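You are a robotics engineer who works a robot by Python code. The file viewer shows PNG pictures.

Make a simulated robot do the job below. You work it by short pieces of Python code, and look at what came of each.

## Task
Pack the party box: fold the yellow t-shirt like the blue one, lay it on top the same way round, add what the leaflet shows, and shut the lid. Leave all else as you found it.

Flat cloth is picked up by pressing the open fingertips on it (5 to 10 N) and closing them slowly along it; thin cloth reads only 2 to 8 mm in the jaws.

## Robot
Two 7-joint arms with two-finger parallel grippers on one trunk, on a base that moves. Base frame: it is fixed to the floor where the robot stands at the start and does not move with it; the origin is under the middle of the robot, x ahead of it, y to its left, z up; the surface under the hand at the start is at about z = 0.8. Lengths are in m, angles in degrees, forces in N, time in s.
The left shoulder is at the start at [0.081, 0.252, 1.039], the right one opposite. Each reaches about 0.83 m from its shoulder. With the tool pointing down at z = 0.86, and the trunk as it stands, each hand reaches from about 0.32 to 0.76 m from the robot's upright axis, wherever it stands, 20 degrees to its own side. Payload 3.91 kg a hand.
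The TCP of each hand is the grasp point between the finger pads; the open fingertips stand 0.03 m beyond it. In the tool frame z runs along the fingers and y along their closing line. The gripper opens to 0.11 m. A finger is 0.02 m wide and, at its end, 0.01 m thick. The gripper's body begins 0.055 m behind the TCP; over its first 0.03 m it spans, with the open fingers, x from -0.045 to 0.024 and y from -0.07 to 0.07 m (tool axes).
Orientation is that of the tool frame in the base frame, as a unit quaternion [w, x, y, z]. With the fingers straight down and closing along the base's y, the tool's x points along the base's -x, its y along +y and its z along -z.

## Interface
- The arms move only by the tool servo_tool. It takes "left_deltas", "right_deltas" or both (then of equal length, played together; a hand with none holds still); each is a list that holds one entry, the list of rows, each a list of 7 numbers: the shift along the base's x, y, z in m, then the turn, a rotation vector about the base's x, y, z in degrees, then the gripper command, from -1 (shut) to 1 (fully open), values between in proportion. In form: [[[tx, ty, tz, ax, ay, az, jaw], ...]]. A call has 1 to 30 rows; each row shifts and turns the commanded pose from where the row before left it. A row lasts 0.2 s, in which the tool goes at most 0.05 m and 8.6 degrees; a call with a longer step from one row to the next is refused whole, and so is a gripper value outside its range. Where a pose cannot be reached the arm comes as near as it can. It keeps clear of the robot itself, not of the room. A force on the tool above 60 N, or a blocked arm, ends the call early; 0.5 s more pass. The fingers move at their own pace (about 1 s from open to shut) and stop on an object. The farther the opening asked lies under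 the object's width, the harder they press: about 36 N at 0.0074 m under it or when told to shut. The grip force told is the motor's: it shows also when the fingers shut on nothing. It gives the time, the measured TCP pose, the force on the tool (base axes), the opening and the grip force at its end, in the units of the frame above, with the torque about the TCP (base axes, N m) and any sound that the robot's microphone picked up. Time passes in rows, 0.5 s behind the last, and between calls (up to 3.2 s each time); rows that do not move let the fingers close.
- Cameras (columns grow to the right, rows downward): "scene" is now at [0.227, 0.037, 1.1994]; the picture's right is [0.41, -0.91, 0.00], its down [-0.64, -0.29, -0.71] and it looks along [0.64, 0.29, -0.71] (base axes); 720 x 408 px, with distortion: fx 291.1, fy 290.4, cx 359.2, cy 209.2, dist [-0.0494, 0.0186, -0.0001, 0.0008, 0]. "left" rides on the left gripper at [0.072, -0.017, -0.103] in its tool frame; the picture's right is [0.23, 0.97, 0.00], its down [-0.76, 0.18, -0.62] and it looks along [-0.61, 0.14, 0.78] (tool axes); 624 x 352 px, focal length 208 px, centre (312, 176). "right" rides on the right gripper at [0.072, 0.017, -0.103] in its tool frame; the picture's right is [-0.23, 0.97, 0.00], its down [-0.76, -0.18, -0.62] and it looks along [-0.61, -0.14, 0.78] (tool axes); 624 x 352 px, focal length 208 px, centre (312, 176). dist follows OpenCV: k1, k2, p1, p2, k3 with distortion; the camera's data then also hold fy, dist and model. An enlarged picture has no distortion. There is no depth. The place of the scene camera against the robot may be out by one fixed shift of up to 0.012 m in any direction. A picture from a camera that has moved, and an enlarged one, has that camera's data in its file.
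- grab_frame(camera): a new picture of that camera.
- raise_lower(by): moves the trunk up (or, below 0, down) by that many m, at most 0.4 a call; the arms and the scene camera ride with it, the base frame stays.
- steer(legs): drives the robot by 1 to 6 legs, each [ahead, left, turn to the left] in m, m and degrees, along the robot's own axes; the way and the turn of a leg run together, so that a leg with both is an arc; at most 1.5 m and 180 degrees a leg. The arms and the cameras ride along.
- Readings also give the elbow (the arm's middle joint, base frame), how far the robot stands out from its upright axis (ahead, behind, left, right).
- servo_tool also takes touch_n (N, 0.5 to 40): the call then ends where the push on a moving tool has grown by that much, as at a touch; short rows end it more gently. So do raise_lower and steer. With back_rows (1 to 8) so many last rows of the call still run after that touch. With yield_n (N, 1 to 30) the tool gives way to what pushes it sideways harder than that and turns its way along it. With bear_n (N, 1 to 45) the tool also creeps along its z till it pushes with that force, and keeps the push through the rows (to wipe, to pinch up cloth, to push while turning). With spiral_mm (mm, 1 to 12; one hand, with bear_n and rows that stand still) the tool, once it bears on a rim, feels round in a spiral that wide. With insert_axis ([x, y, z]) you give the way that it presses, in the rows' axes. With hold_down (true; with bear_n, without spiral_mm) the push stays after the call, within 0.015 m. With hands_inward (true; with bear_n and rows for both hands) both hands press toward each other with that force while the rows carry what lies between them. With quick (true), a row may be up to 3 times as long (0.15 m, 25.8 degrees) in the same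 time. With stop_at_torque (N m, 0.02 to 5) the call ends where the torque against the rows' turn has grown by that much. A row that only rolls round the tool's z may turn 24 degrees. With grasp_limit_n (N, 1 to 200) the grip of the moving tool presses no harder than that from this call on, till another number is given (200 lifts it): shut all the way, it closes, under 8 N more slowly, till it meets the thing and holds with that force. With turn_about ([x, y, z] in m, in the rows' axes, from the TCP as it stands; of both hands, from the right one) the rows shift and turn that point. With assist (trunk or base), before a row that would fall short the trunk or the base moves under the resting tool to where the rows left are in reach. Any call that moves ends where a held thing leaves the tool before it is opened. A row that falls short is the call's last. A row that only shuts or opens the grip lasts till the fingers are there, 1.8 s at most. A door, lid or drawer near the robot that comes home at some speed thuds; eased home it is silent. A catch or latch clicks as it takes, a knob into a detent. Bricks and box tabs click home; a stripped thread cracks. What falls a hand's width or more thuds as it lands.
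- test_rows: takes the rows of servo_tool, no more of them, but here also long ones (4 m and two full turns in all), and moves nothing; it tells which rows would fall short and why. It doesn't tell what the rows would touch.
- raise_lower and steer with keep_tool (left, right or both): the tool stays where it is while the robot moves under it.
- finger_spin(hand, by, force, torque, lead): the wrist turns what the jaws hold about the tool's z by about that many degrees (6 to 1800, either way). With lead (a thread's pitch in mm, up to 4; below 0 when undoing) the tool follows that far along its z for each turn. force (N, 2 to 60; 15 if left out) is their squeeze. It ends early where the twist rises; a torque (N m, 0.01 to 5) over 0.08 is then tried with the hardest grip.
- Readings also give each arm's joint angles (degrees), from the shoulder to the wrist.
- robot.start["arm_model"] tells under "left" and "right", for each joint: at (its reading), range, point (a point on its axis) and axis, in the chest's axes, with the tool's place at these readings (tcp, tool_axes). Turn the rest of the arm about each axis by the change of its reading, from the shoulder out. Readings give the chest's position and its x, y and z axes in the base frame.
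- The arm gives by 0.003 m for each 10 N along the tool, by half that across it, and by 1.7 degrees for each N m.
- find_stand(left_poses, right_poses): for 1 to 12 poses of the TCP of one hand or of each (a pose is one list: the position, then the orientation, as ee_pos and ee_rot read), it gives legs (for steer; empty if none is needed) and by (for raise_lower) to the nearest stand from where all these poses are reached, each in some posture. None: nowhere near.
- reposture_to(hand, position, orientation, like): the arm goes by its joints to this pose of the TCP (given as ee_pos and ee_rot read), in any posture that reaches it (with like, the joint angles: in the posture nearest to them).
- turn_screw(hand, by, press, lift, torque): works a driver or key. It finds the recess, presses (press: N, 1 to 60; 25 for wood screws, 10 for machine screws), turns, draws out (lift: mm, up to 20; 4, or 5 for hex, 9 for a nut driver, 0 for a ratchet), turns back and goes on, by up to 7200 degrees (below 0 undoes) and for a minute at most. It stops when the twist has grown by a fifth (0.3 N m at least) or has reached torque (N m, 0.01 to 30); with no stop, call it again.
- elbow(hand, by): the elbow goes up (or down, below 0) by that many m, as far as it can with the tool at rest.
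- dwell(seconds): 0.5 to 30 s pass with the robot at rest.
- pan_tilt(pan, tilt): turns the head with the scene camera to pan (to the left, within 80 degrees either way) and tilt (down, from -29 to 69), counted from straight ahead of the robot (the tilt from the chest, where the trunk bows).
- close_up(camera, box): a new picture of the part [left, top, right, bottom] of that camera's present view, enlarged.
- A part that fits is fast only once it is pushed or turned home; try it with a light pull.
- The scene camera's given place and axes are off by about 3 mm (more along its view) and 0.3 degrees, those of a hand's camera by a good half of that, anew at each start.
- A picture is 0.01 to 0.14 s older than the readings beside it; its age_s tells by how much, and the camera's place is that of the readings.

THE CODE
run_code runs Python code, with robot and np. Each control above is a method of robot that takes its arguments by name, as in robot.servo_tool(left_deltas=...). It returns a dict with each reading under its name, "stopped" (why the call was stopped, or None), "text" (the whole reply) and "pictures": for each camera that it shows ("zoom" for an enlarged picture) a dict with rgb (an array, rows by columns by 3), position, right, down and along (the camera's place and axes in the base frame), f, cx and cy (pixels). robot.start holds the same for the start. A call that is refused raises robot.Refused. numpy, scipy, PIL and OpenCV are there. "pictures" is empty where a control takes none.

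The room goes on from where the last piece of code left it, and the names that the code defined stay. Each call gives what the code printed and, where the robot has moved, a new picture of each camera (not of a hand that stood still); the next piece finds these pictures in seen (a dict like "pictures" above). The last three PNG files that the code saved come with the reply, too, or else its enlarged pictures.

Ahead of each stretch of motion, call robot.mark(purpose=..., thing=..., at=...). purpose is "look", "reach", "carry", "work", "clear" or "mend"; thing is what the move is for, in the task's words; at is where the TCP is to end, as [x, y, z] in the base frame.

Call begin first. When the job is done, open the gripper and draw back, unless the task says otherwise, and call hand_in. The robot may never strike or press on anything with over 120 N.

Request:
begin()

```text
The code runs in /workdir/runs/start0.
time: 0.0
left_ee_pos: [0.3377, 0.349, 1.0114]
left_ee_rot: [0.001, -0.001, 1.0, 0.001]
left_contact_force: [-0.2, -1.0, -0.8]
left_torque: [-0.02, 0.0, -0.01]
left_opening: 0.1101
left_grip_force: 0.0
left_joint angles: [125.8, 77.3, -57.1, 131.3, 115.1, -115.2, 59.8]
left_elbow: [0.1781, 0.5719, 1.0615]
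right_ee_pos: [0.4974, -0.0001, 0.9617]
right_ee_rot: [0.0, 0.0, 1.0, 0.0]
right_contact_force: [-0.1, 0.4, 0.4]
right_torque: [0.0, 0.01, -0.04]
right_opening: 0.1099
right_grip_force: 0.1
right_joint angles: [125.5, 9.9, -72.8, 88.4, -88.6, 107.6, -101.0]
right_elbow: [0.414, -0.2825, 1.0581]
trunk travel left (down, up): [-0.3, 0.214]
robot x, y, heading: [-0.0016, -0.0014, -0.4]
stands out: [0.543, 0.316, 0.643, 0.349]
chest position: [0.0642, -0.0004, 1.0516]
chest axes: [[0.8328, 0.0, -0.5536], [0.0, 1.0, 0.0], [0.5536, 0.0, 0.8328]]
head pan, tilt: [24.3, 45.0]
at 0 s; pictures: scene, right, left
```

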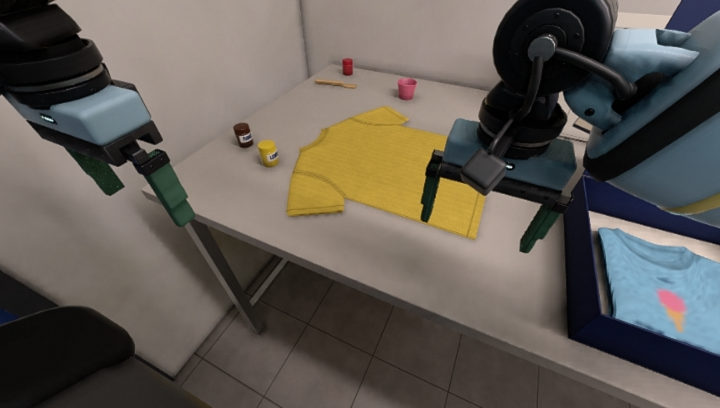

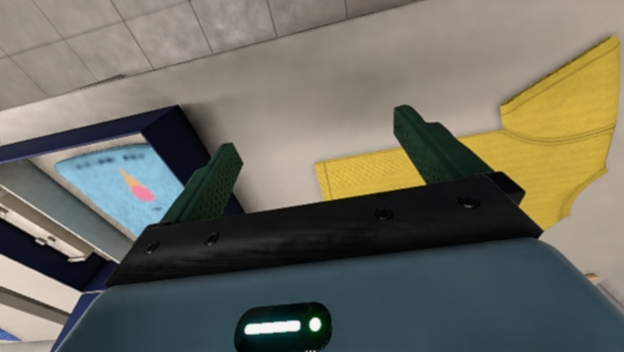

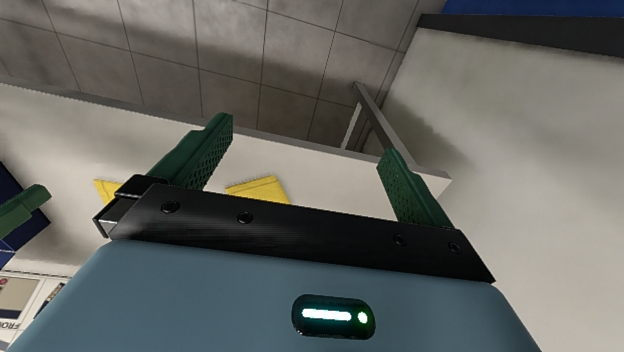

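```python
import numpy as np, cv2
from PIL import Image
print(robot.start.keys())
for k,p in robot.start['pictures'].items():
    print(k,{a:(b if a!='rgb' else b.shape) for a,b in p.items()})
print(robot.start['arm_model'])
r=robot.close_up(camera='scene',box=[200,30,520,260])
print(r['text'])
r=robot.close_up(camera='scene',box=[500,0,720,408])
```

```text
dict_keys(['stopped', 'text', 'time', 'left_ee_pos', 'left_ee_rot', 'left_contact_force', 'left_torque', 'left_opening', 'left_grip_force', 'left_joint angles', 'left_elbow', 'right_ee_pos', 'right_ee_rot', 'right_contact_force', 'right_torque', 'right_opening', 'right_grip_force', 'right_joint angles', 'right_elbow', 'trunk travel left (down, up)', 'robot x, y, heading', 'stands out', 'chest position', 'chest axes', 'head pan, tilt', 'pictures', 'arm_model'])
scene {'position': array([0.227 , 0.037 , 1.1994]), 'right': array([ 0.4119, -0.9112,  0.    ]), 'down': array([-0.6442, -0.2912, -0.7072]), 'along': array([ 0.6444,  0.2913, -0.707 ]), 'f': 291.1, 'cx': 359.2, 'cy': 209.2, 'fy': 290.4, 'dist': array([-0.0494,  0.0186, -0.0001,  0.0008,  0.    ]), 'model': 'radial', 'age_s': 0.12, 'rgb': (408, 720, 3)}
right {'position': array([0.4261, 0.0166, 1.0652]), 'right': array([ 2.266e-01,  9.739e-01, -8.000e-04]), 'down': array([ 0.7632, -0.1771,  0.6214]), 'along': array([ 0.6052, -0.1415, -0.7835]), 'f': 207.8, 'cx': 312.0, 'cy': 176.0, 'age_s': 0.091, 'rgb': (352, 624, 3)}
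left {'position': array([0.266 , 0.3323, 1.1141]), 'right': array([-2.274e-01,  9.738e-01, -1.000e-04]), 'down': array([0.7617, 0.1779, 0.623 ]), 'along': array([ 0.6068,  0.1416, -0.7822]), 'f': 207.8, 'cx': 312.0, 'cy': 176.0, 'age_s': 0.12, 'rgb': (352, 624, 3)}
{'left': {'at': [125.76, 77.31, -57.1, 131.29, 115.08, -115.17, 59.85], 'range': [[-66.0, 170.0], [-23.0, 147.0], [-147.0, 147.0], [2.0, 144.0], [-164.0, 164.0], [-115.0, 115.0], [-172.0, 172.0]], 'point': [[0.02, 0.182, 0.0], [0.02, 0.252, 0.0], [0.0378, 0.3494, 0.0128], [0.0898, 0.5711, 0.0703], [0.1147, 0.5126, 0.151], [0.1447, 0.3491, 0.2776], [0.1752, 0.3491, 0.2318]], 'axis': [[0.0, -1.0, 0.0], [-0.5844, 0.0, 0.8115], [-0.1783, -0.9756, -0.1284], [0.9207, -0.1194, -0.3717], [-0.1433, 0.7824, -0.6061], [-0.7192, -0.503, -0.4793], [-0.5544, -0.0003, 0.8322]], 'slides': [False, False, False, False, False, False, False], 'tcp': [0.25, 0.3492, 0.1195], 'tool_axes': [[-0.8322, -0.0009, -0.5544], [-0.0009, 1.0, -0.0002], [0.5544, 0.0003, -0.8322]]}, 'right': {'at': [125.49, 9.94, -72.77, 88.38, -88.56, 107.61, -101.05], 'range': [[-66.0, 170.0], [-23.0, 147.0], [-147.0, 147.0], [2.0, 144.0], [-164.0, 164.0], [-115.0, 115.0], [-172.0, 172.0]], 'point': [[0.02, -0.182, 0.0], [0.02, -0.252, 0.0], [0.1001, -0.2692, 0.0571], [0.2858, -0.2812, 0.2004], [0.3084, -0.1952, 0.252], [0.3052, 0.0002, 0.3257], [0.3357, 0.0002, 0.2799]], 'axis': [[0.0, -1.0, 0.0], [0.5806, 0.0, -0.8142], [0.802, -0.1726, 0.5719], [-0.5962, -0.2917, 0.748], [-0.0151, 0.9356, 0.3528], [-0.8175, 0.1917, -0.5431], [0.5533, -0.0004, -0.833]], 'slides': [False, False, False, False, False, False, False], 'tcp': [0.4104, 0.0002, 0.1674], 'tool_axes': [[-0.833, 0.0, -0.5533], [0.0002, 1.0, -0.0003], [0.5533, -0.0004, -0.833]]}}
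1.74 times; it has an f, cx and cy of its own
at 0 s; pictures: 002_zoom.png, 003_zoom.png
```

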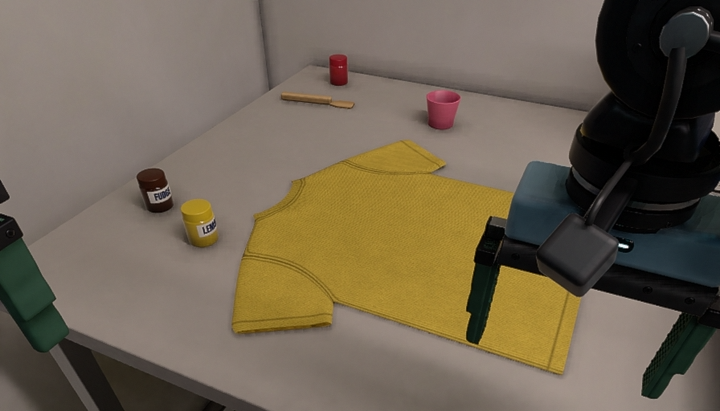

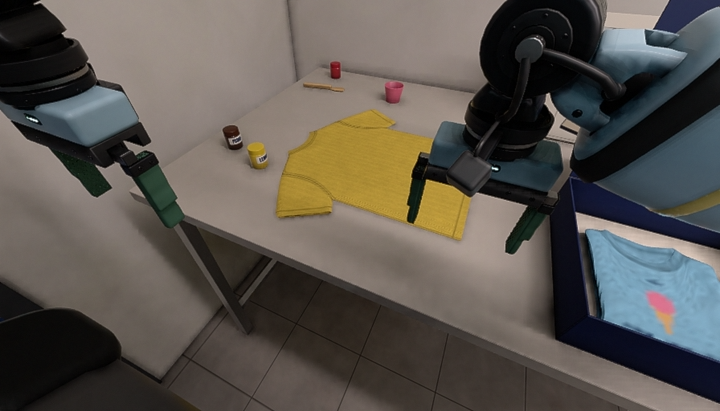

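```python
def ray(p,u,v):
    fx=p['f']; fy=p.get('fy',fx)
    if p.get('dist') is not None:
        K=np.array([[fx,0,p['cx']],[0,fy,p['cy']],[0,0,1.]])
        x,y=cv2.undistortPoints(np.array([[[u,v]]],float),K,np.array(p['dist'],float))[0,0]
    else:
        x,y=(u-p['cx'])/fx,(v-p['cy'])/fy
    d=x*np.array(p['right'])+y*np.array(p['down'])+np.array(p['along'])
    return np.array(p['position']),d/np.linalg.norm(d)
def bp(p,u,v,z=0.8):
    o,d=ray(p,u,v); return o+d*(z-o[2])/d[2]
def proj(p,P):
    P=np.atleast_2d(np.array(P,float))-np.array(p['position'])
    R=np.array([p['right'],p['down'],p['along']]); c=P@R.T
    x=c[:,0]/c[:,2]; y=c[:,1]/c[:,2]
    if p.get('dist') is not None:
        k1,k2,p1,p2,k3=p['dist']; r2=x*x+y*y
        s=1+k1*r2+k2*r2**2+k3*r2**3
        x,y=x*s+2*p1*x*y+p2*(r2+2*x*x), y*s+p1*(r2+2*y*y)+2*p2*x*y
    return np.stack([p['f']*x+p['cx'],p.get('fy',p['f'])*y+p['cy']],1)
def tri(obs):
    A=np.zeros((3,3));b=np.zeros(3)
    for p,u,v in obs:
        o,d=ray(p,u,v); M=np.eye(3)-np.outer(d,d); A+=M; b+=M@o
    X=np.linalg.solve(A,b)
    return X,[float(np.linalg.norm(np.cross(X-ray(p,u,v)[0],ray(p,u,v)[1]))) for p,u,v in obs]
np.set_printoptions(precision=4,suppress=True)
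S0=robot.start['pictures']['scene'];R0=robot.start['pictures']['right'];L0=robot.start['pictures']['left']
for n,(u,v) in dict(hem_near=(476,238),sl1=(288,215),sl2=(343,211),pit=(345,198),far1=(385,106),far2=(409,121),boxc=(568,338),tablecorner=(143,190),tfar=(331,64),tedge=(600,375)).items():
    print(n,bp(S0,u,v))
print(tri([(S0,476,238),(R0,315,163)]))
print(tri([(S0,288,215),(R0,614,37),(L0,274,176)]))
print(tri([(S0,343,211),(R0,501,106),(L0,224,188)]))
print(tri([(S0,143,190),(L0,451,178)]))
```

```text
hem_near [ 0.6104 -0.0174  0.8   ]
sl1 [0.5207 0.319  0.8   ]
sl2 [0.5737 0.228  0.8   ]
pit [0.6084 0.2409 0.8   ]
far1 [1.0286 0.3134 0.8   ]
far2 [0.9687 0.2189 0.8   ]
boxc [ 0.4809 -0.1615  0.8   ]
tablecorner [0.4539 0.6457 0.8   ]
tfar [1.2906 0.6411 0.8   ]
tedge [ 0.446  -0.1965  0.8   ]
(array([ 0.5971, -0.0172,  0.8142]), [0.0016904828503939357, 0.0016904828503939283])
(array([0.5186, 0.3171, 0.8058]), [0.002148311823753929, 0.0009143304550422051, 0.002474372142380182])
(array([0.5701, 0.2254, 0.8073]), [0.0020813021997324378, 0.00013080220432721746, 0.002206783464407865])
(array([0.4632, 0.6712, 0.7831]), [0.0002096609859500821, 0.00020966098595001658])
at 0 s; pictures: none, as the robot has not moved
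```

```python
robot.mark(purpose='look',thing='party box and leaflet',at=[0.4974,0,0.9617])
r=robot.pan_tilt(pan=-15,tilt=38)
print(r['text'])
```

```text
time: 1.5
left_ee_pos: [0.3377, 0.349, 1.0114]
left_ee_rot: [0.001, -0.001, 1.0, 0.001]
left_contact_force: [0.1, -0.3, 0.0]
left_torque: [0.02, -0.01, 0.01]
left_opening: 0.1101
left_grip_force: 0.1
left_joint angles: [125.8, 77.3, -57.1, 131.3, 115.1, -115.2, 59.9]
left_elbow: [0.1781, 0.5719, 1.0615]
right_ee_pos: [0.4974, -0.0001, 0.9617]
right_ee_rot: [0.0, 0.0, 1.0, 0.0]
right_contact_force: [0.2, 0.1, 0.0]
right_torque: [-0.01, 0.0, 0.01]
right_opening: 0.1099
right_grip_force: 0.1
right_joint angles: [125.5, 9.9, -72.8, 88.4, -88.6, 107.6, -101.0]
right_elbow: [0.414, -0.2825, 1.0581]
trunk travel left (down, up): [-0.3, 0.214]
robot x, y, heading: [-0.0016, -0.0014, -0.4]
stands out: [0.543, 0.316, 0.643, 0.349]
chest position: [0.0642, -0.0004, 1.0516]
chest axes: [[0.8328, 0.0, -0.5536], [0.0, 1.0, 0.0], [0.5536, 0.0, 0.8328]]
head pan, tilt: [-15.0, 38.0]
at 1 s; pictures: scene
```

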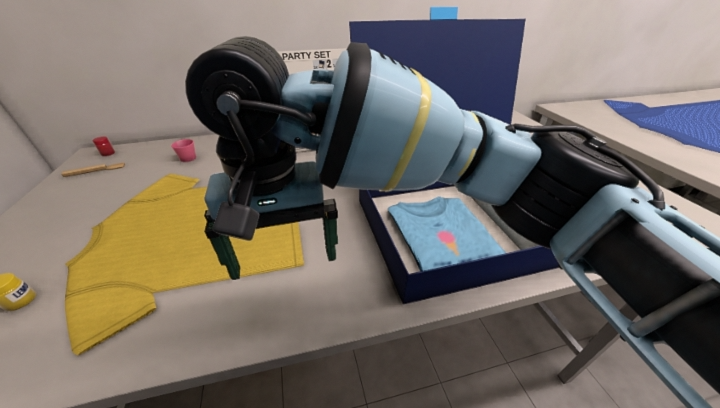

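```python
from scipy.spatial.transform import Rotation as Rot, Slerp
def q2R(q): return Rot.from_quat([q[1],q[2],q[3],q[0]])
def R2q(R): x,y,z,w=R.as_quat(); return [w,x,y,z]
last=r
def show(r,h=('left','right')):
    global last
    last=r
    print('t',r.get('time'),'stopped',r['stopped'])
    for a in h:
        print(a,r[a+'_ee_pos'],r[a+'_ee_rot'],'F',r[a+'_contact_force'],'open',r[a+'_opening'],r[a+'_grip_force'],'J',r[a+'_joint angles'],'el',r[a+'_elbow'])
    t=r['text']
    for l in t.split('\n'):
        if not l.startswith(('left_','right_','time','chest','trunk','stands','head','robot x')): print('  >',l)
d=np.array([0.35,-0.35,1.03])-np.array(last['right_ee_pos'])
n=9
rows=[[*(d/n),0,0,0,1] for i in range(n)]
print(robot.test_rows(right_deltas=[rows])['text'])
robot.mark(purpose='look',thing='leaflet and party box',at=[0.35,-0.35,1.03])
r=robot.servo_tool(right_deltas=[rows]);show(r)
```

```text
every row is in reach
t 3.8 stopped None
left [0.3379, 0.3493, 1.0113] [0.0, -0.001, 1.0, 0.001] F [0.4, 0.8, 0.3] open 0.1101 0.0 J [125.4, 77.3, -56.9, 131.3, 115.0, -115.1, 59.8] el [0.1781, 0.5719, 1.0615]
right [0.3532, -0.3504, 1.0291] [0.0, 0.0, 1.0, 0.0] F [-0.5, 0.0, -0.3] open 0.1099 0.0 J [139.9, 75.6, -70.9, 126.9, -63.9, 114.5, -122.2] el [0.1856, -0.5665, 1.0819]
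  > right joints allow a turn about the tool's z of: [290.0, -50.0]
at 4 s; pictures: scene, right
```

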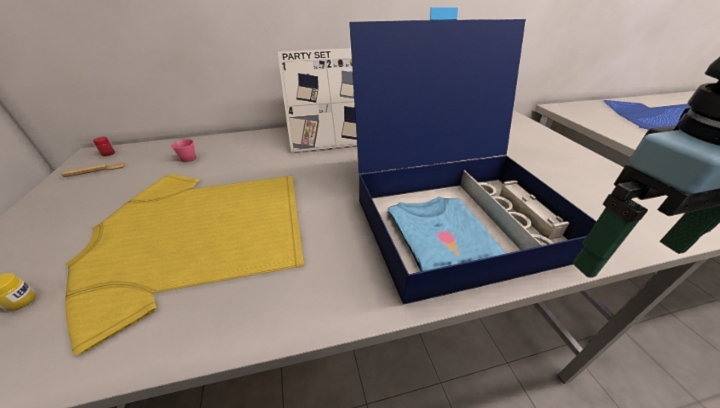

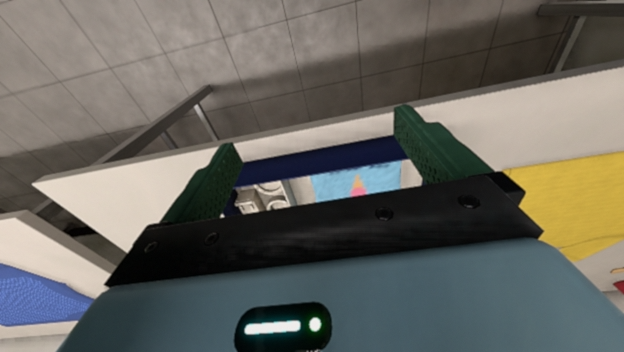

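```python
S1=seen['scene'];R1=seen['right']
print({a:b for a,b in S1.items() if a!='rgb'})
Z1=robot.close_up(camera='scene',box=[260,42,400,160])['pictures']['zoom']
Z2=robot.close_up(camera='scene',box=[350,145,610,310])['pictures']['zoom']
Z3=robot.close_up(camera='scene',box=[380,190,520,280])['pictures']['zoom']
```

```text
{'position': array([ 0.2378, -0.0245,  1.2113]), 'right': array([-0.259 , -0.9659,  0.0002]), 'down': array([-0.5952,  0.1594, -0.7876]), 'along': array([ 0.7607, -0.2041, -0.6161]), 'f': 291.1, 'cx': 359.2, 'cy': 209.2, 'fy': 290.4, 'dist': array([-0.0494,  0.0186, -0.0001,  0.0008,  0.    ]), 'model': 'radial', 'age_s': 0.11}
at 4 s; pictures: 009_zoom.png, 010_zoom.png, 011_zoom.png
```

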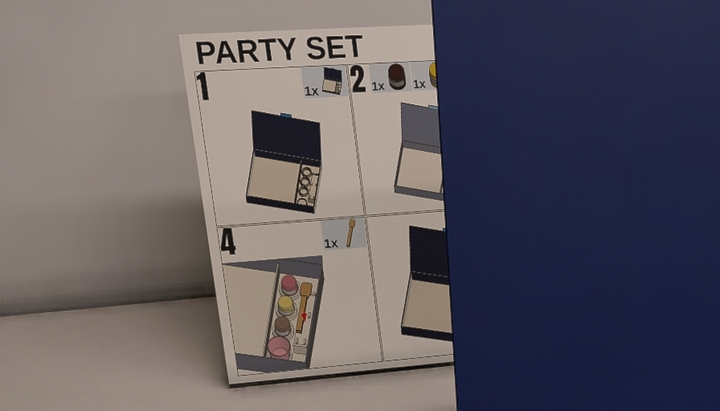

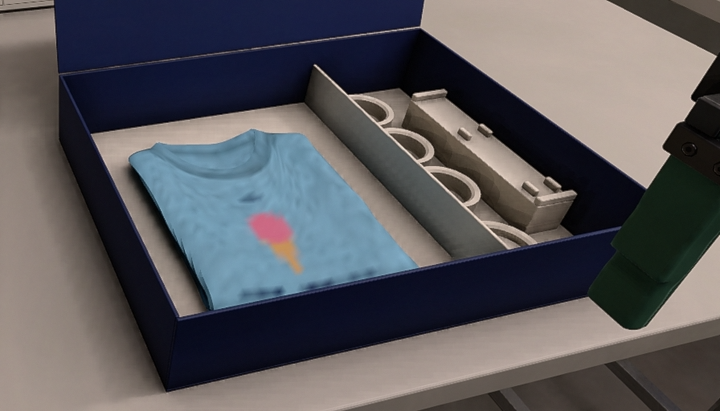

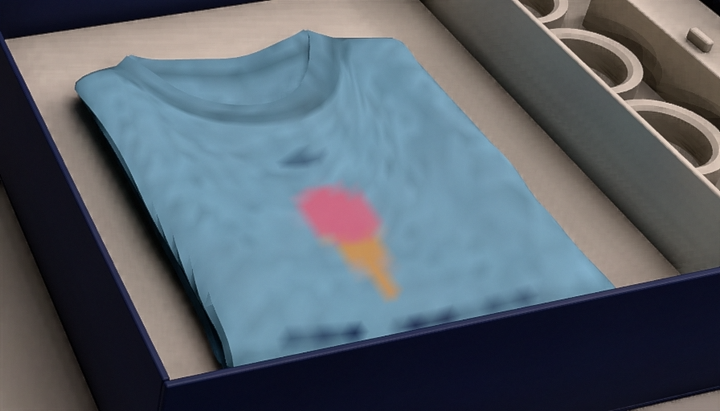

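```python
def ortho(p,x0,x1,y0,y1,z,s=1000,grid=0.05):
    # top view: up = +x, left = +y
    H=int((x1-x0)*s);W=int((y1-y0)*s)
    xs=x1-(np.arange(H)+.5)/s; ys=y1-(np.arange(W)+.5)/s
    X,Y=np.meshgrid(xs,ys,indexing='ij')
    P=np.stack([X.ravel(),Y.ravel(),np.full(X.size,z)],1)
    uv=proj(p,P).astype(np.float32)
    dep=(P-np.array(p['position']))@np.array(p['along']); uv[dep<0.02]=-10
    im=cv2.remap(np.ascontiguousarray(p['rgb']),uv[:,0].reshape(H,W),uv[:,1].reshape(H,W),cv2.INTER_CUBIC)
    if grid:
        ov=im.copy()
        for x in np.arange(np.ceil(x0/grid)*grid,x1,grid):
            v=int((x1-x)*s); cv2.line(ov,(0,v),(W,v),(255,255,255),1); cv2.putText(im,'%.2f'%x,(2,v-2),0,0.4,(255,0,0),1); cv2.putText(ov,'%.2f'%x,(2,v-2),0,0.4,(255,0,0),1)
        for y in np.arange(np.ceil(y0/grid)*grid,y1,grid):
            u=int((y1-y)*s); cv2.line(ov,(u,0),(u,H),(255,255,255),1); cv2.putText(im,'%.2f'%y,(u+2,12),0,0.4,(255,0,0),1); cv2.putText(ov,'%.2f'%y,(u+2,12),0,0.4,(255,0,0),1)
        im=cv2.addWeighted(im,0.75,ov,0.25,0)
    return im
def save(im,n): Image.fromarray(im).save(n)
Z4=robot.close_up(camera='scene',box=[40,160,320,365])['pictures']['zoom']
save(Z4['rgb'],'a.png')
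save(ortho(S1,0.4,1.35,-0.65,0.7,0.803,900),'b.png')
Z5=robot.close_up(camera='scene',box=[50,200,160,310])['pictures']['zoom']
save(Z5['rgb'],'c.png')
```

```text
at 4 s; pictures: a.png, b.png, c.png
```

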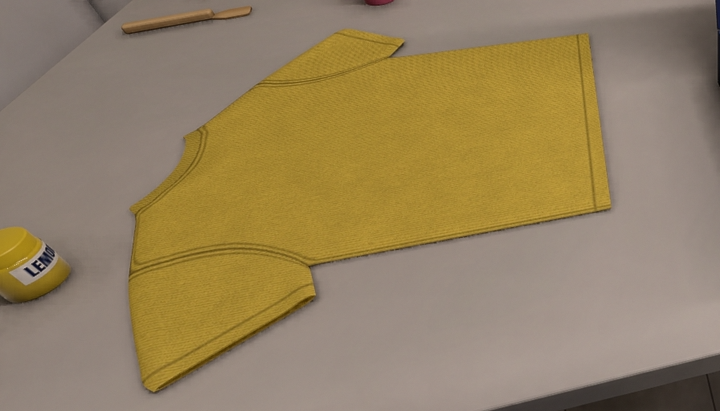

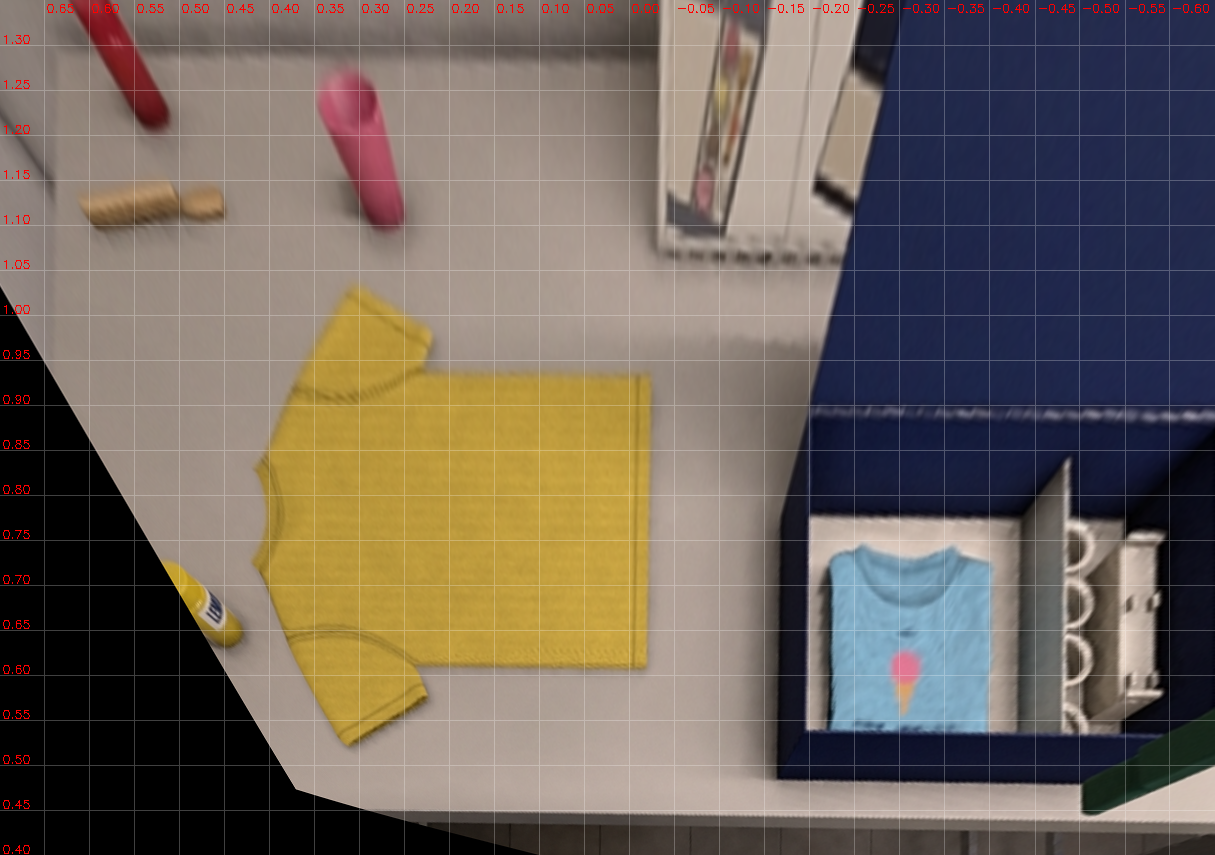

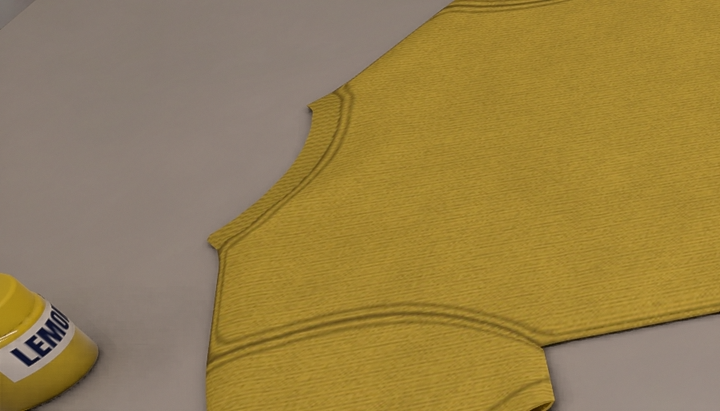

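```python
Z6=robot.close_up(camera='scene',box=[55,125,135,185])['pictures']['zoom']
Z7=robot.close_up(camera='scene',box=[280,95,360,155])['pictures']['zoom']
Z8=robot.close_up(camera='scene',box=[460,160,580,250])['pictures']['zoom']
```

```text
at 4 s; pictures: 014_zoom.png, 015_zoom.png, 016_zoom.png
```

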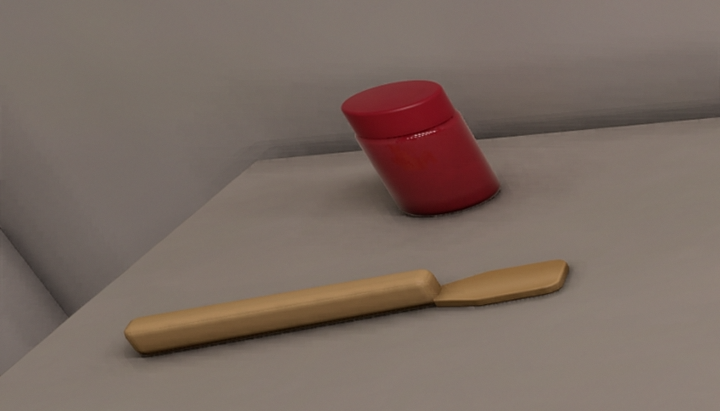

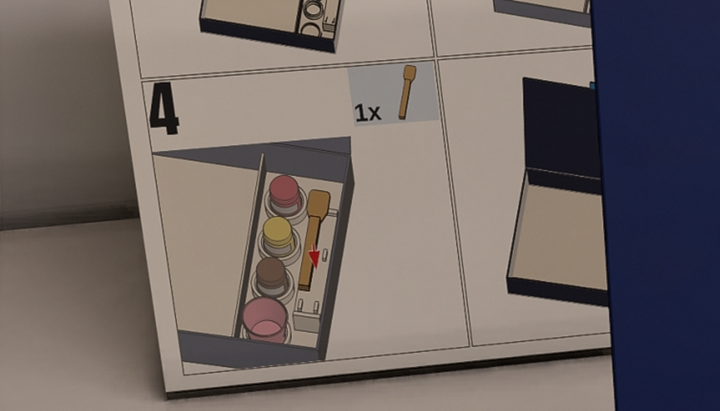

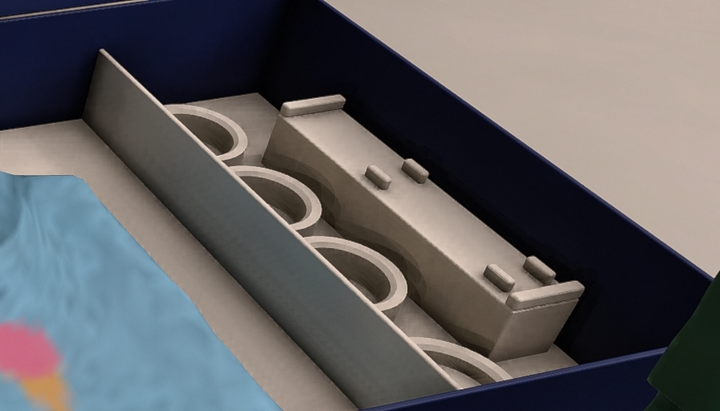

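```python
print(last['stands out'],last['chest position'],last['trunk travel left (down, up)'])
DOWN=Rot.from_quat([0,1,0,0])
def tilt(deg,yaw=0,roll=0): return Rot.from_euler('z',yaw,degrees=True)*Rot.from_euler('y',-deg,degrees=True)*DOWN*Rot.from_euler('z',roll,degrees=True)
for name,P in dict(red=[1.22,0.53,0.83],spoon=[1.11,0.55,0.82],cup=[1.11,0.27,0.83],sleeve=[0.98,0.3,0.83]).items():
    for t in (0,30,45,60,80):
        try:
            o=robot.find_stand(left_poses=[P+R2q(tilt(t))])
            print(name,t,o['text'])
        except Exception as e: print(name,t,e)
```

```text
[0.404, 0.315, 0.644, 0.638] [0.0637, 0.0002, 1.0514] [-0.3, 0.214]
red 0 legs: [[1.05, 1.2, 0.0], [0.0, 0.0, -90.0]]
by: 0.0
red 30 legs: None
by: None
red 45 legs: [[0.3, 0.3, 0.0], [0.0, 0.0, -30.0]]
by: 0.0
red 60 legs: [[0.3, 0.3, 0.0], [0.0, 0.0, -30.0]]
by: 0.0
red 80 legs: [[0.3, 0.3, 0.0], [0.0, 0.0, -30.0]]
by: 0.0
spoon 0 legs: None
by: None
spoon 30 legs: [[0.3, 0.3, 0.0], [0.0, 0.0, -30.0]]
by: 0.0
spoon 45 legs: [[0.3, 0.225, 0.0], [0.0, 0.0, -30.0]]
by: 0.0
spoon 60 legs: [[0.375, 0.225, 0.0]]
by: 0.0
spoon 80 legs: [[0.375, 0.225, 0.0]]
by: 0.0
cup 0 legs: None
by: None
cup 30 legs: [[0.3, 0.075, 0.0], [0.0, 0.0, -30.0]]
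by: 0.0
cup 45 legs: [[0.375, 0.0, 0.0]]
by: 0.0
cup 60 legs: [[0.375, 0.0, 0.0]]
by: 0.0
cup 80 legs: [[0.375, 0.0, 0.0]]
by: 0.0
sleeve 0 legs: [[0.375, 0.075, 0.0]]
by: 0.0
sleeve 30 legs: [[0.3, 0.0, 0.0]]
by: 0.0
sleeve 45 legs: [[0.3, 0.0, 0.0]]
by: 0.0
sleeve 60 legs: [[0.225, 0.0, 0.0]]
by: -0.1
sleeve 80 legs: [[0.15, 0.0, 0.0]]
by: -0.2
at 4 s; pictures: scene
```

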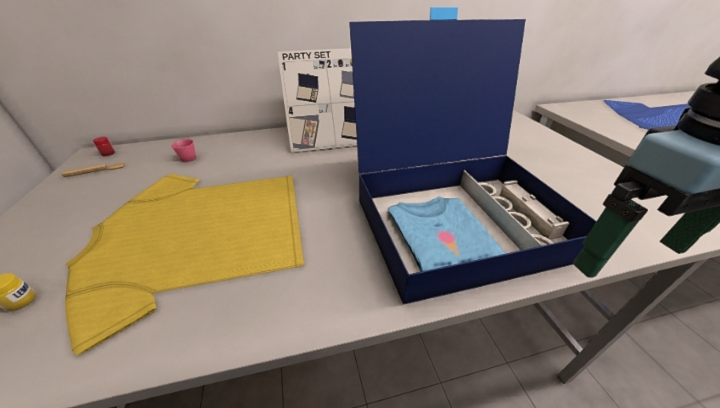

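```python
for n,(u,v) in dict(wallfloor1=(175,380),wallfloor2=(200,345),wf3=(275,262),leg=(260,335)).items(): print(n,bp(S0,u,v,0))
for n,(u,v) in dict(wf1=(385,100),wf2=(420,28),leg=(357,83)).items(): print('L0',n,bp(L0,u,v,0))
for n,(u,v) in dict(leg=(565,382),).items(): print('S1',n,bp(S1,u,v,0))
for z in (0.45,0.6,0.7,0.8): print(z,bp(S0,133,345,z),bp(S0,75,307,z),bp(S0,210,405,z))
a=cv2.resize(S0['rgb'][200:,:360],None,fx=3,fy=3,interpolation=cv2.INTER_CUBIC)
a=(255*(a/255.)**0.5).astype(np.uint8); save(a,'a.png')
a=cv2.resize(L0['rgb'],None,fx=2,fy=2,interpolation=cv2.INTER_CUBIC)
a=(255*(a/255.)**0.6).astype(np.uint8); save(a,'b.png')
```

```text
wallfloor1 [0.2119 0.7862 0.    ]
wallfloor2 [0.3482 0.7967 0.    ]
wf3 [0.8101 0.7587 0.    ]
leg [0.4848 0.6009 0.    ]
L0 wf1 [0.5399 0.794  0.    ]
L0 wf2 [0.217  0.8058 0.    ]
L0 leg [0.4935 0.6188 0.    ]
S1 leg [ 0.467  -0.9162  0.    ]
0.45 [0.2293 0.6674 0.45  ] [0.2295 0.9104 0.45  ] [0.2146 0.3939 0.45  ]
0.6 [0.2289 0.5412 0.6   ] [0.229  0.7356 0.6   ] [0.2171 0.3224 0.6   ]
0.7 [0.2286 0.4571 0.7   ] [0.2286 0.619  0.7   ] [0.2187 0.2748 0.7   ]
0.8 [0.2282 0.373  0.8   ] [0.2283 0.5025 0.8   ] [0.2204 0.2272 0.8   ]
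at 4 s; pictures: a.png, b.png
```

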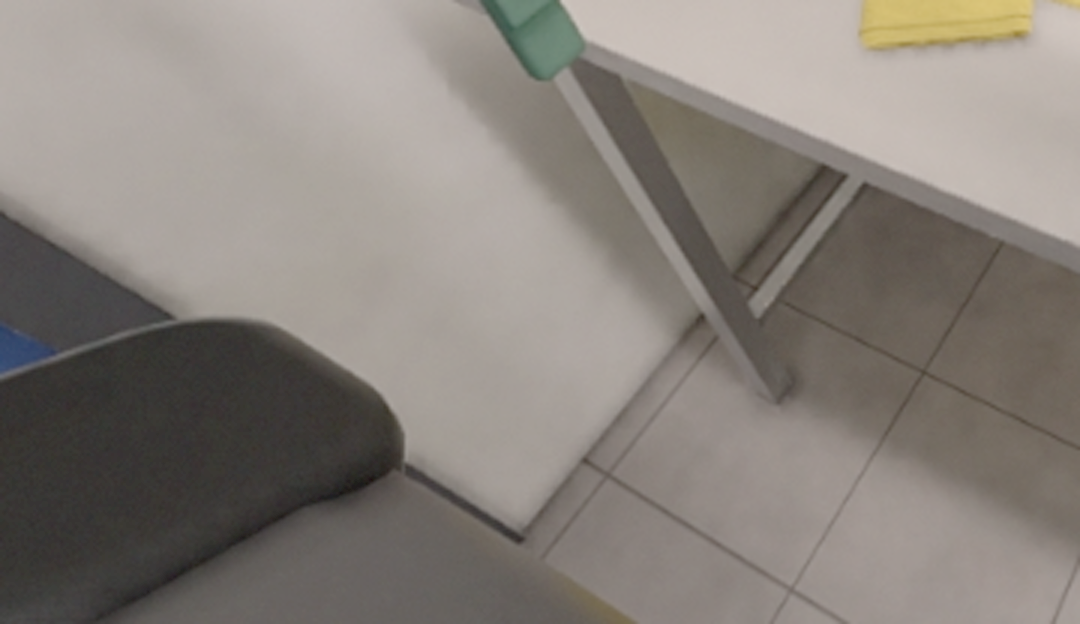

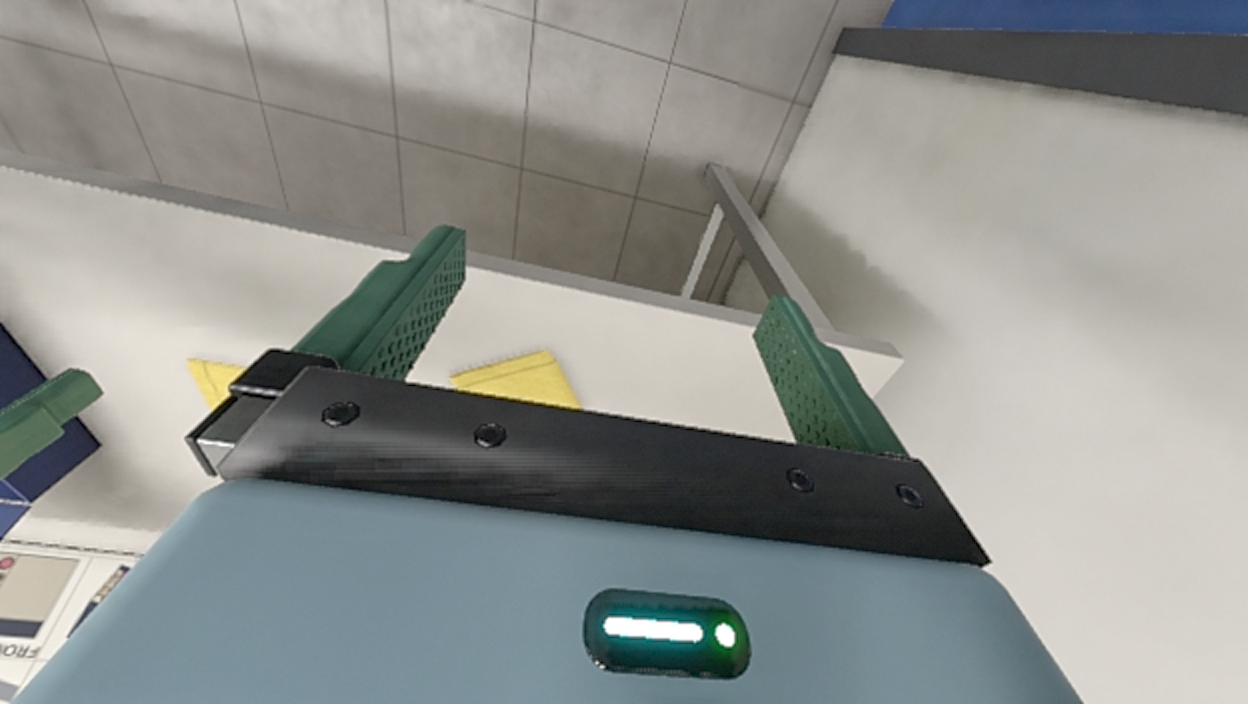

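```python
robot.mark(purpose='reach',thing='yellow t-shirt',at=[0.51,0.44,1.01])
r=robot.steer(legs=[[0.17,0.09,0.4]]);show(r);print(r['robot x, y, heading'],r['stands out'],r['chest position'])
r=robot.pan_tilt(pan=0,tilt=45);last=r
S2=r['pictures']['scene']
```

```text
t 5.7 stopped None
left [0.5068, 0.4445, 1.0114] [0.0, -0.005, 1.0, 0.0] F [-0.6, -0.2, -0.5] open 0.1101 0.0 J [125.4, 77.3, -56.9, 131.3, 115.0, -115.1, 59.8] el [0.343, 0.6638, 1.0579]
right [0.5257, -0.2533, 1.0304] [0.0, -0.003, 1.0, 0.0] F [0.2, -0.3, -0.5] open 0.1099 0.1 J [139.9, 75.5, -70.9, 126.9, -64.0, 114.5, -122.1] el [0.3587, -0.4712, 1.0796]
[0.169, 0.0933, 0.6] [0.404, 0.315, 0.644, 0.638] [0.2352, 0.0937, 1.0502]
Traceback (most recent call last):
  File "code10", line 5, in <module>
    S2=r['pictures']['scene']
       ~~~~~~~~~~~~~^^^^^^^^^
KeyError: 'scene'
at 7 s; pictures: scene, right, left
```

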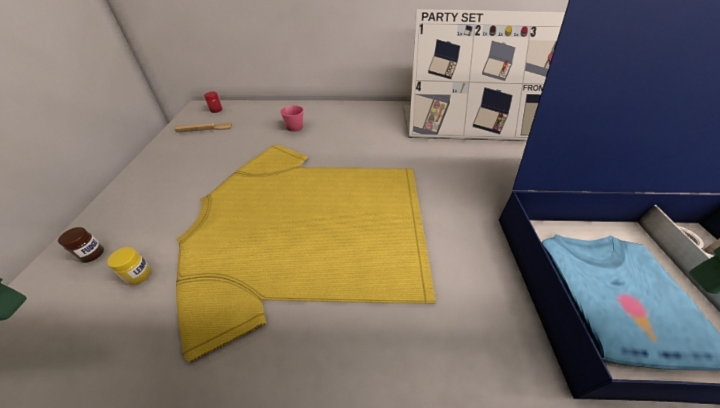

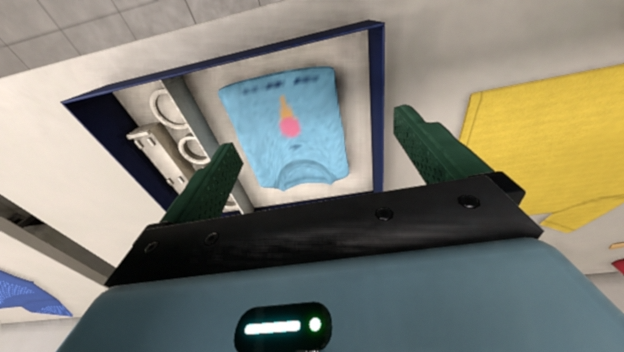

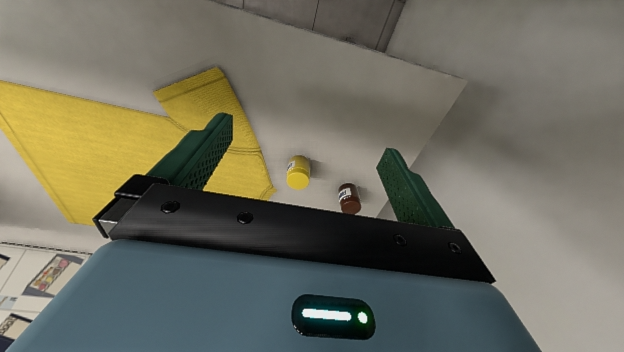

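```python
S2=seen['scene'];R2=seen['right'];L2=seen['left']
def zoom(cam,box):
    return robot.close_up(camera=cam,box=box)['pictures']['zoom']
Z9=zoom('scene',[400,5,600,145])
Z10=zoom('scene',[465,18,565,88])
ZR2=zoom('right',[50,10,410,225])
```

```text
at 7 s; pictures: 041_zoom.png, 042_zoom.png, 043_zoom.png
```

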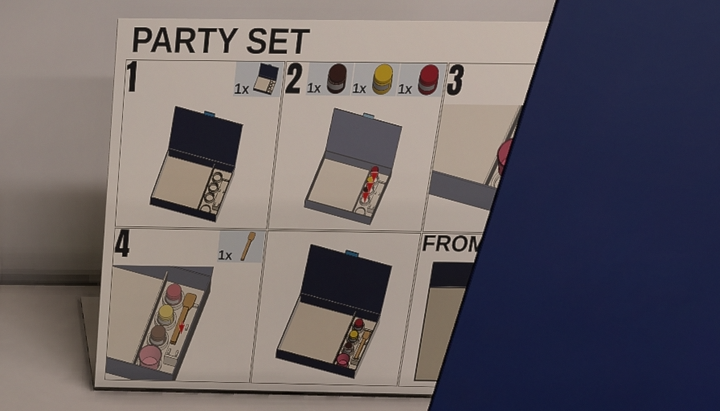

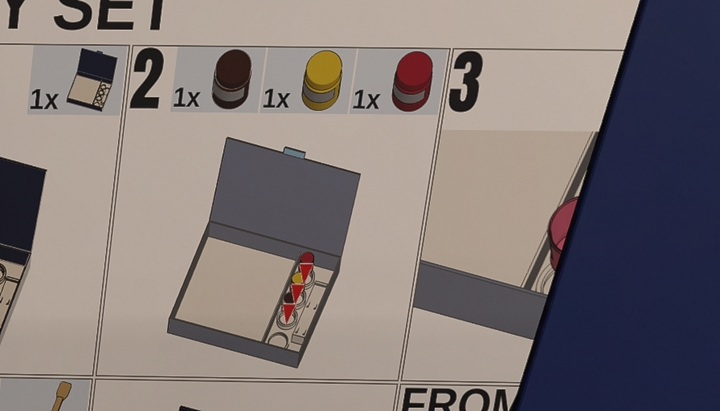

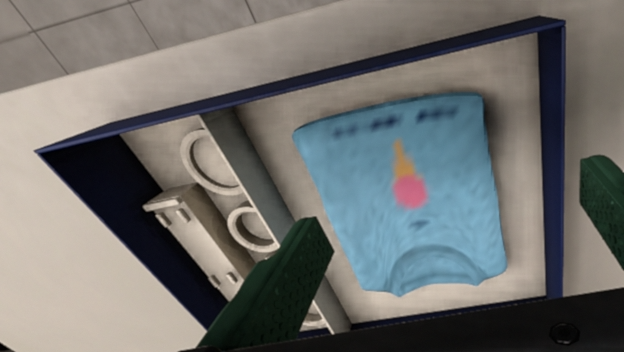

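```python
print(ZR2['rgb'].shape)
print('sh L',tri([(ZR2,506,272),(Z3,75,82),(S2,541,241)]))
print('sh R',tri([(ZR2,363,290),(Z3,404,41)]))
print('col L',tri([(ZR2,481,285),(Z3,127,55),(S2,556,235)]))
print('col R',tri([(ZR2,399,297),(Z3,308,30),(S2,612,236)]))
print('near L',tri([(ZR2,483,93),(S2,606,362)]))
print('near R',bp(ZR2,294,131,0.82))
print('box near-left top',tri([(ZR2,564,22),(Z2,178,319)]))
print('box near-right top',bp(ZR2,35,151,0.87))
print('box far-left top',tri([(S2,513,191),(Z2,59,75)]))
print('hem near',tri([(S2,435,303),(S1,303,266),(R2,470,93),(S0,476,238)]))
print('sleeve tip',tri([(S2,187,362),(S1,77,355),(L2,219,66),(S0,288,215)]))
print('sleeve tip2',tri([(S2,266,323),(S1,157,307),(L2,153,92),(S0,343,211)]))
ZS2=zoom('scene',[160,135,450,370])
save(ortho(ZS2,0.48,1.08,-0.08,0.52,0.804,1500),'a.png')
save(ortho(R2,0.45,0.85,-0.62,-0.12,0.82,1600),'b.png')
save(zoom('scene',[175,305,275,370])['rgb'],'c.png')
```

```text
(352, 624, 3)
sh L (array([ 0.7255, -0.2228,  0.8048]), [0.0003358499479913094, 0.0011368791125248223, 0.0011001545761522285])
sh R (array([ 0.7191, -0.4075,  0.8006]), [0.0015232870724401146, 0.0015232870724400723])
col L (array([ 0.7391, -0.2562,  0.8053]), [0.00039909192817453123, 0.0013375678009068432, 0.0013219242203011134])
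col R (array([ 0.7428, -0.3653,  0.7985]), [0.0020989385044855313, 0.002944291204673796, 0.0012325819885297261])
near L (array([ 0.5234, -0.22  ,  0.8056]), [0.001633804636386464, 0.0016338046363863004])
near R [ 0.512  -0.3887  0.82  ]
box near-left top (array([ 0.4821, -0.1668,  0.8742]), [0.0033853196861318713, 0.0033853196861318487])
box near-right top [ 0.4724 -0.5663  0.87  ]
box far-left top (array([ 0.7856, -0.1709,  0.8678]), [0.0005333656536292437, 0.0005333656536292482])
hem near (array([ 0.6097, -0.017 ,  0.7982]), [0.0015840038053847657, 0.00026203765386830185, 0.0030028608441050745, 0.001813205022499496])
sleeve tip (array([0.5227, 0.3185, 0.7991]), [0.0011293009947650628, 0.001846594023569976, 0.0008657176733447448, 0.0016811872956428422])
sleeve tip2 (array([0.577 , 0.2261, 0.8016]), [0.0008261596026809427, 0.0026322648295764705, 0.002287783547869456, 0.004120326478837354])
at 7 s; pictures: a.png, b.png, c.png
```

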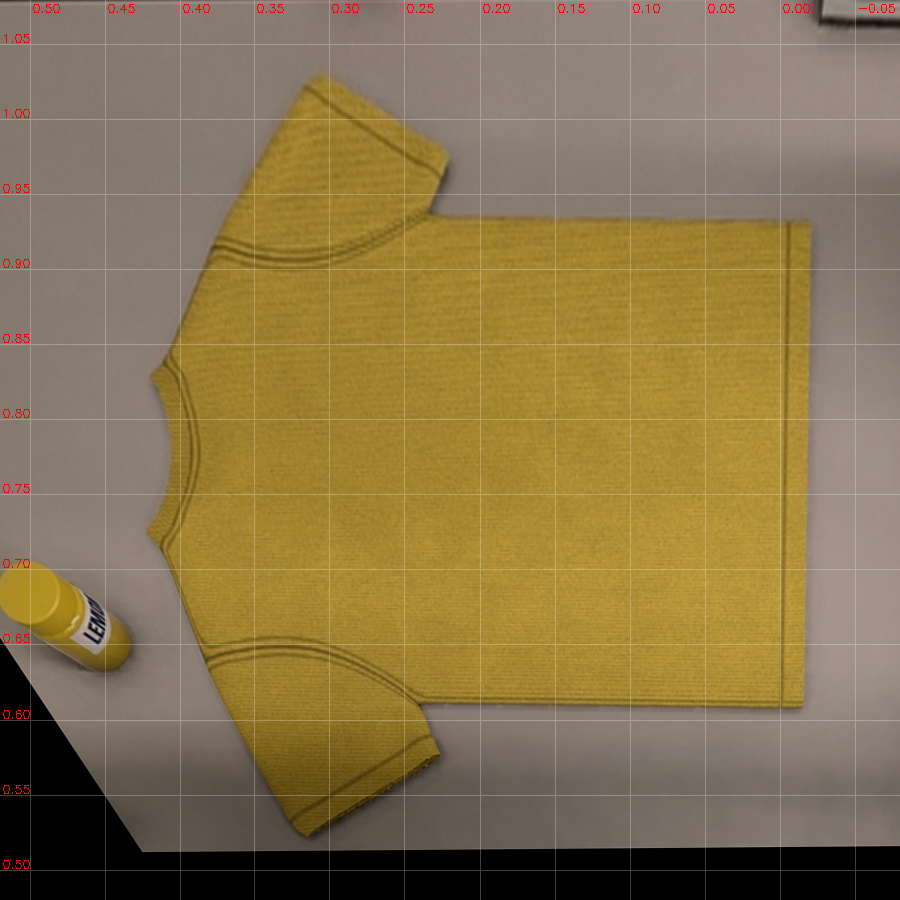

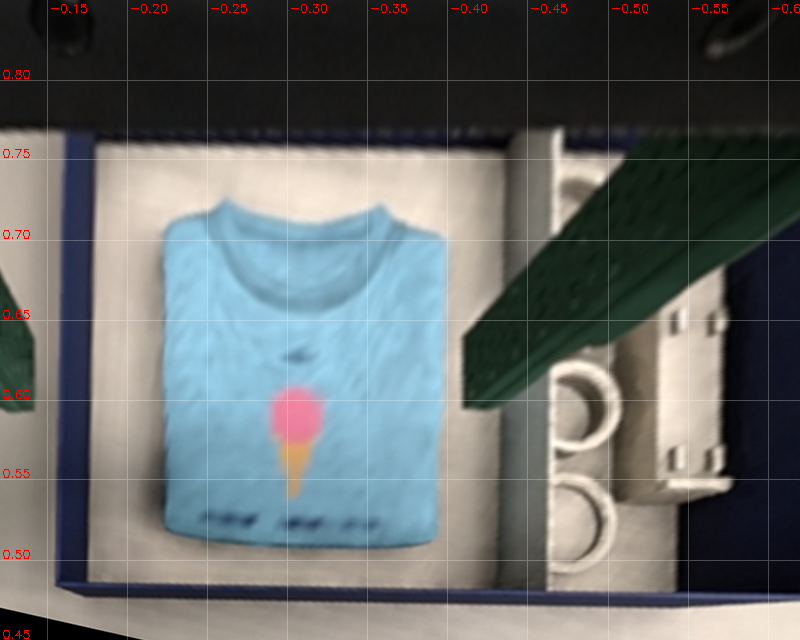

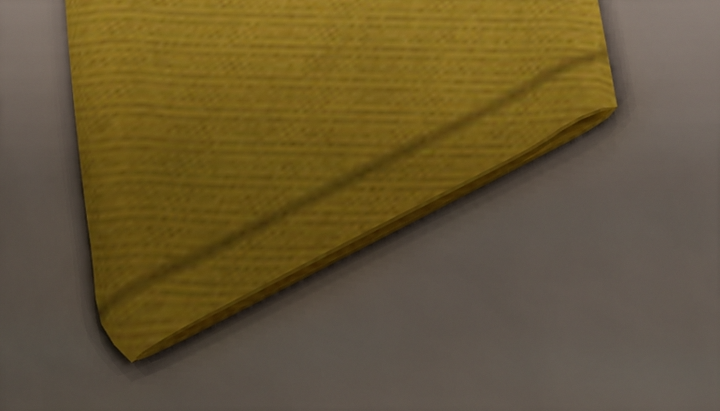

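```python
from scipy.optimize import least_squares
AM=robot.start['arm_model']
def fk(h,q,chest):
    m=AM[h]; R=np.eye(3); t=np.zeros(3); pts=[]
    for i in range(7):
        p=np.array(m['point'][i]);a=np.array(m['axis'][i]);a=a/np.linalg.norm(a)
        pts.append(R@p+t)
        Ri=Rot.from_rotvec(a*np.radians(q[i]-m['at'][i])).as_matrix()
        t=R@(p-Ri@p)+t; R=R@Ri
    cp,C=chest
    P=C@(R@np.array(m['tcp'])+t)+cp
    T=C@R@np.array(m['tool_axes']).T
    return P,T,[C@p+cp for p in pts]
def chest_of(r): return np.array(r['chest position']),np.array(r['chest axes']).T
for h in ('left','right'):
    P,T,pts=fk(h,last[h+'_joint angles'],chest_of(last)); print(P,last[h+'_ee_pos'],R2q(Rot.from_matrix(T)),pts[3],last[h+'_elbow'])
def ik(h,P,R,q0,chest,w=1e-4,el=None):
    rg=np.array(AM[h]['range']);q0=np.clip(q0,rg[:,0]+1e-3,rg[:,1]-1e-3)
    Rm=R.as_matrix()
    def f(q):
        p,T,pts=fk(h,q,chest)
        e=[*(p-P),*(0.2*Rot.from_matrix(T@Rm.T).as_rotvec()),*(w*np.radians(q-q0)*10)]
        if el is not None: e.append(0.02*(pts[3][2]-el))
        return e
    s=least_squares(f,q0,bounds=(rg[:,0],rg[:,1]),x_scale=30)
    p,T,pts=fk(h,s.x,chest)
    return s.x,np.linalg.norm(p-P),np.degrees(np.linalg.norm(Rot.from_matrix(T@Rm.T).as_rotvec())),pts
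def ori(yaw=0,tx=0,ty=0):
    # yaw about base z from the default down pose; then lean: ty>0 fingers point to +x, tx>0 fingers point to +y
    return Rot.from_euler('x',tx,degrees=True)*Rot.from_euler('y',-ty,degrees=True)*Rot.from_euler('z',yaw,degrees=True)*DOWN
print(ori(0,0,30).apply([0,0,1]),ori(0,30,0).apply([0,0,1]),ori(90).apply([1,0,0]))
ch=chest_of(last)
for h,pts_ in dict(left=[([0.57,0.285,0.83],0),([0.70,0.285,0.92],-10),([0.80,0.285,0.84],-20),([0.79,0.285,0.84],-30)],right=[([0.63,0.01,0.83],0),([0.68,0.01,0.88],-10),([0.74,0.01,0.84],-20),([0.74,0.01,0.84],-35)]).items():
    for yaw in (90,-90):
        q=np.array(last[h+'_joint angles']); 
        for P,ty in pts_:
            q,e,a,pp=ik(h,np.array(P),ori(yaw,0,ty),q,ch)
            print(h,yaw,P,ty,q.round(0),round(e,4),round(a,1),pp[3])
```

```text
[0.5071 0.4449 1.0107] [0.5069, 0.4445, 1.0116] [np.float64(0.00023763168894808635), np.float64(-0.004065705511909613), np.float64(0.9999916266348928), np.float64(-0.000400287361559803)] [0.3446 0.6657 1.0587] [0.343, 0.6638, 1.0579]
[ 0.527  -0.2534  1.029 ] [0.5258, -0.2533, 1.0304] [np.float64(-3.2768033989867096e-05), np.float64(-0.0034626641839315083), np.float64(0.9999939783477971), np.float64(-0.00022836626387626465)] [ 0.36   -0.4725  1.0798] [0.3589, -0.4754, 1.083]
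[ 0.5    0.    -0.866] [ 0.     0.5   -0.866] [-0. -1.  0.]
left 90 [0.57, 0.285, 0.83] 0 [ 104.   48.  -71.  130.   82. -101.  169.] 0.0 0.0 [0.4811 0.5754 0.965 ]
left 90 [0.7, 0.285, 0.92] -10 [ 116.   33.  -68.   91.   93. -114.  148.] 0.0 0.0 [0.541  0.5078 1.0133]
left 90 [0.8, 0.285, 0.84] -20 [ 117.   14.  -76.   42.   86. -111.  119.] 0.0 0.0 [0.5783 0.3988 1.0069]
left 90 [0.79, 0.285, 0.84] -30 [ 121.    5.  -92.   23.  101. -115.  110.] 0.0 0.0 [0.5836 0.3494 1.0225]
left -90 [0.57, 0.285, 0.83] 0 [109.  49. -77. 130.  84. -97. -11.] 0.0 0.0 [0.4829 0.579  0.9842]
left -90 [0.7, 0.285, 0.92] -10 [ 120.   34.  -73.   91.   96. -111.  -32.] 0.0 0.0 [0.5395 0.5123 1.0283]
left -90 [0.8, 0.285, 0.84] -20 [ 118.   14.  -80.   43.   89. -110.  -61.] 0.0 0.0 [0.5786 0.4002 1.0129]
left -90 [0.79, 0.285, 0.84] -30 [ 121.    5.  -92.   24.  101. -115.  -70.] 0.0 0.0 [0.5836 0.3498 1.0225]
right 90 [0.63, 0.01, 0.83] 0 [ 140.   25. -113.  118.  -90.   71. -172.] 0.0164 9.3 [ 0.5588 -0.2696  1.1186]
right 90 [0.68, 0.01, 0.88] -10 [ 117.   24.  -76.  104.  -90.  105. -172.] 0.0411 18.8 [ 0.5702 -0.262   1.0099]
right 90 [0.74, 0.01, 0.84] -20 [ 115.   21.  -79.   92.  -90.  101. -172.] 0.0629 29.5 [ 0.5731 -0.2482  0.9979]
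right 90 [0.74, 0.01, 0.84] -35 [ 104.   17.  -62.   81.  -83.  115. -172.] 0.0769 30.4 [ 0.5674 -0.2265  0.9458]
right -90 [0.63, 0.01, 0.83] 0 [116.  29. -85. 111. -95.  94.  -8.] 0.0 0.0 [ 0.5588 -0.2899  1.0025]
right -90 [0.68, 0.01, 0.88] -10 [120.  23. -80.  92. -84. 102. -20.] 0.0 0.0 [ 0.5715 -0.261   1.0238]
right -90 [0.74, 0.01, 0.84] -20 [117.  14. -82.  63. -83. 106. -38.] 0.0 0.0 [ 0.5833 -0.2045  1.007 ]
right -90 [0.74, 0.01, 0.84] -35 [118.   5. -87.  41. -73. 115. -48.] 0.0 0.0 [ 0.5868 -0.1523  1.0107]
at 7 s; pictures: none, as the robot has not moved
```

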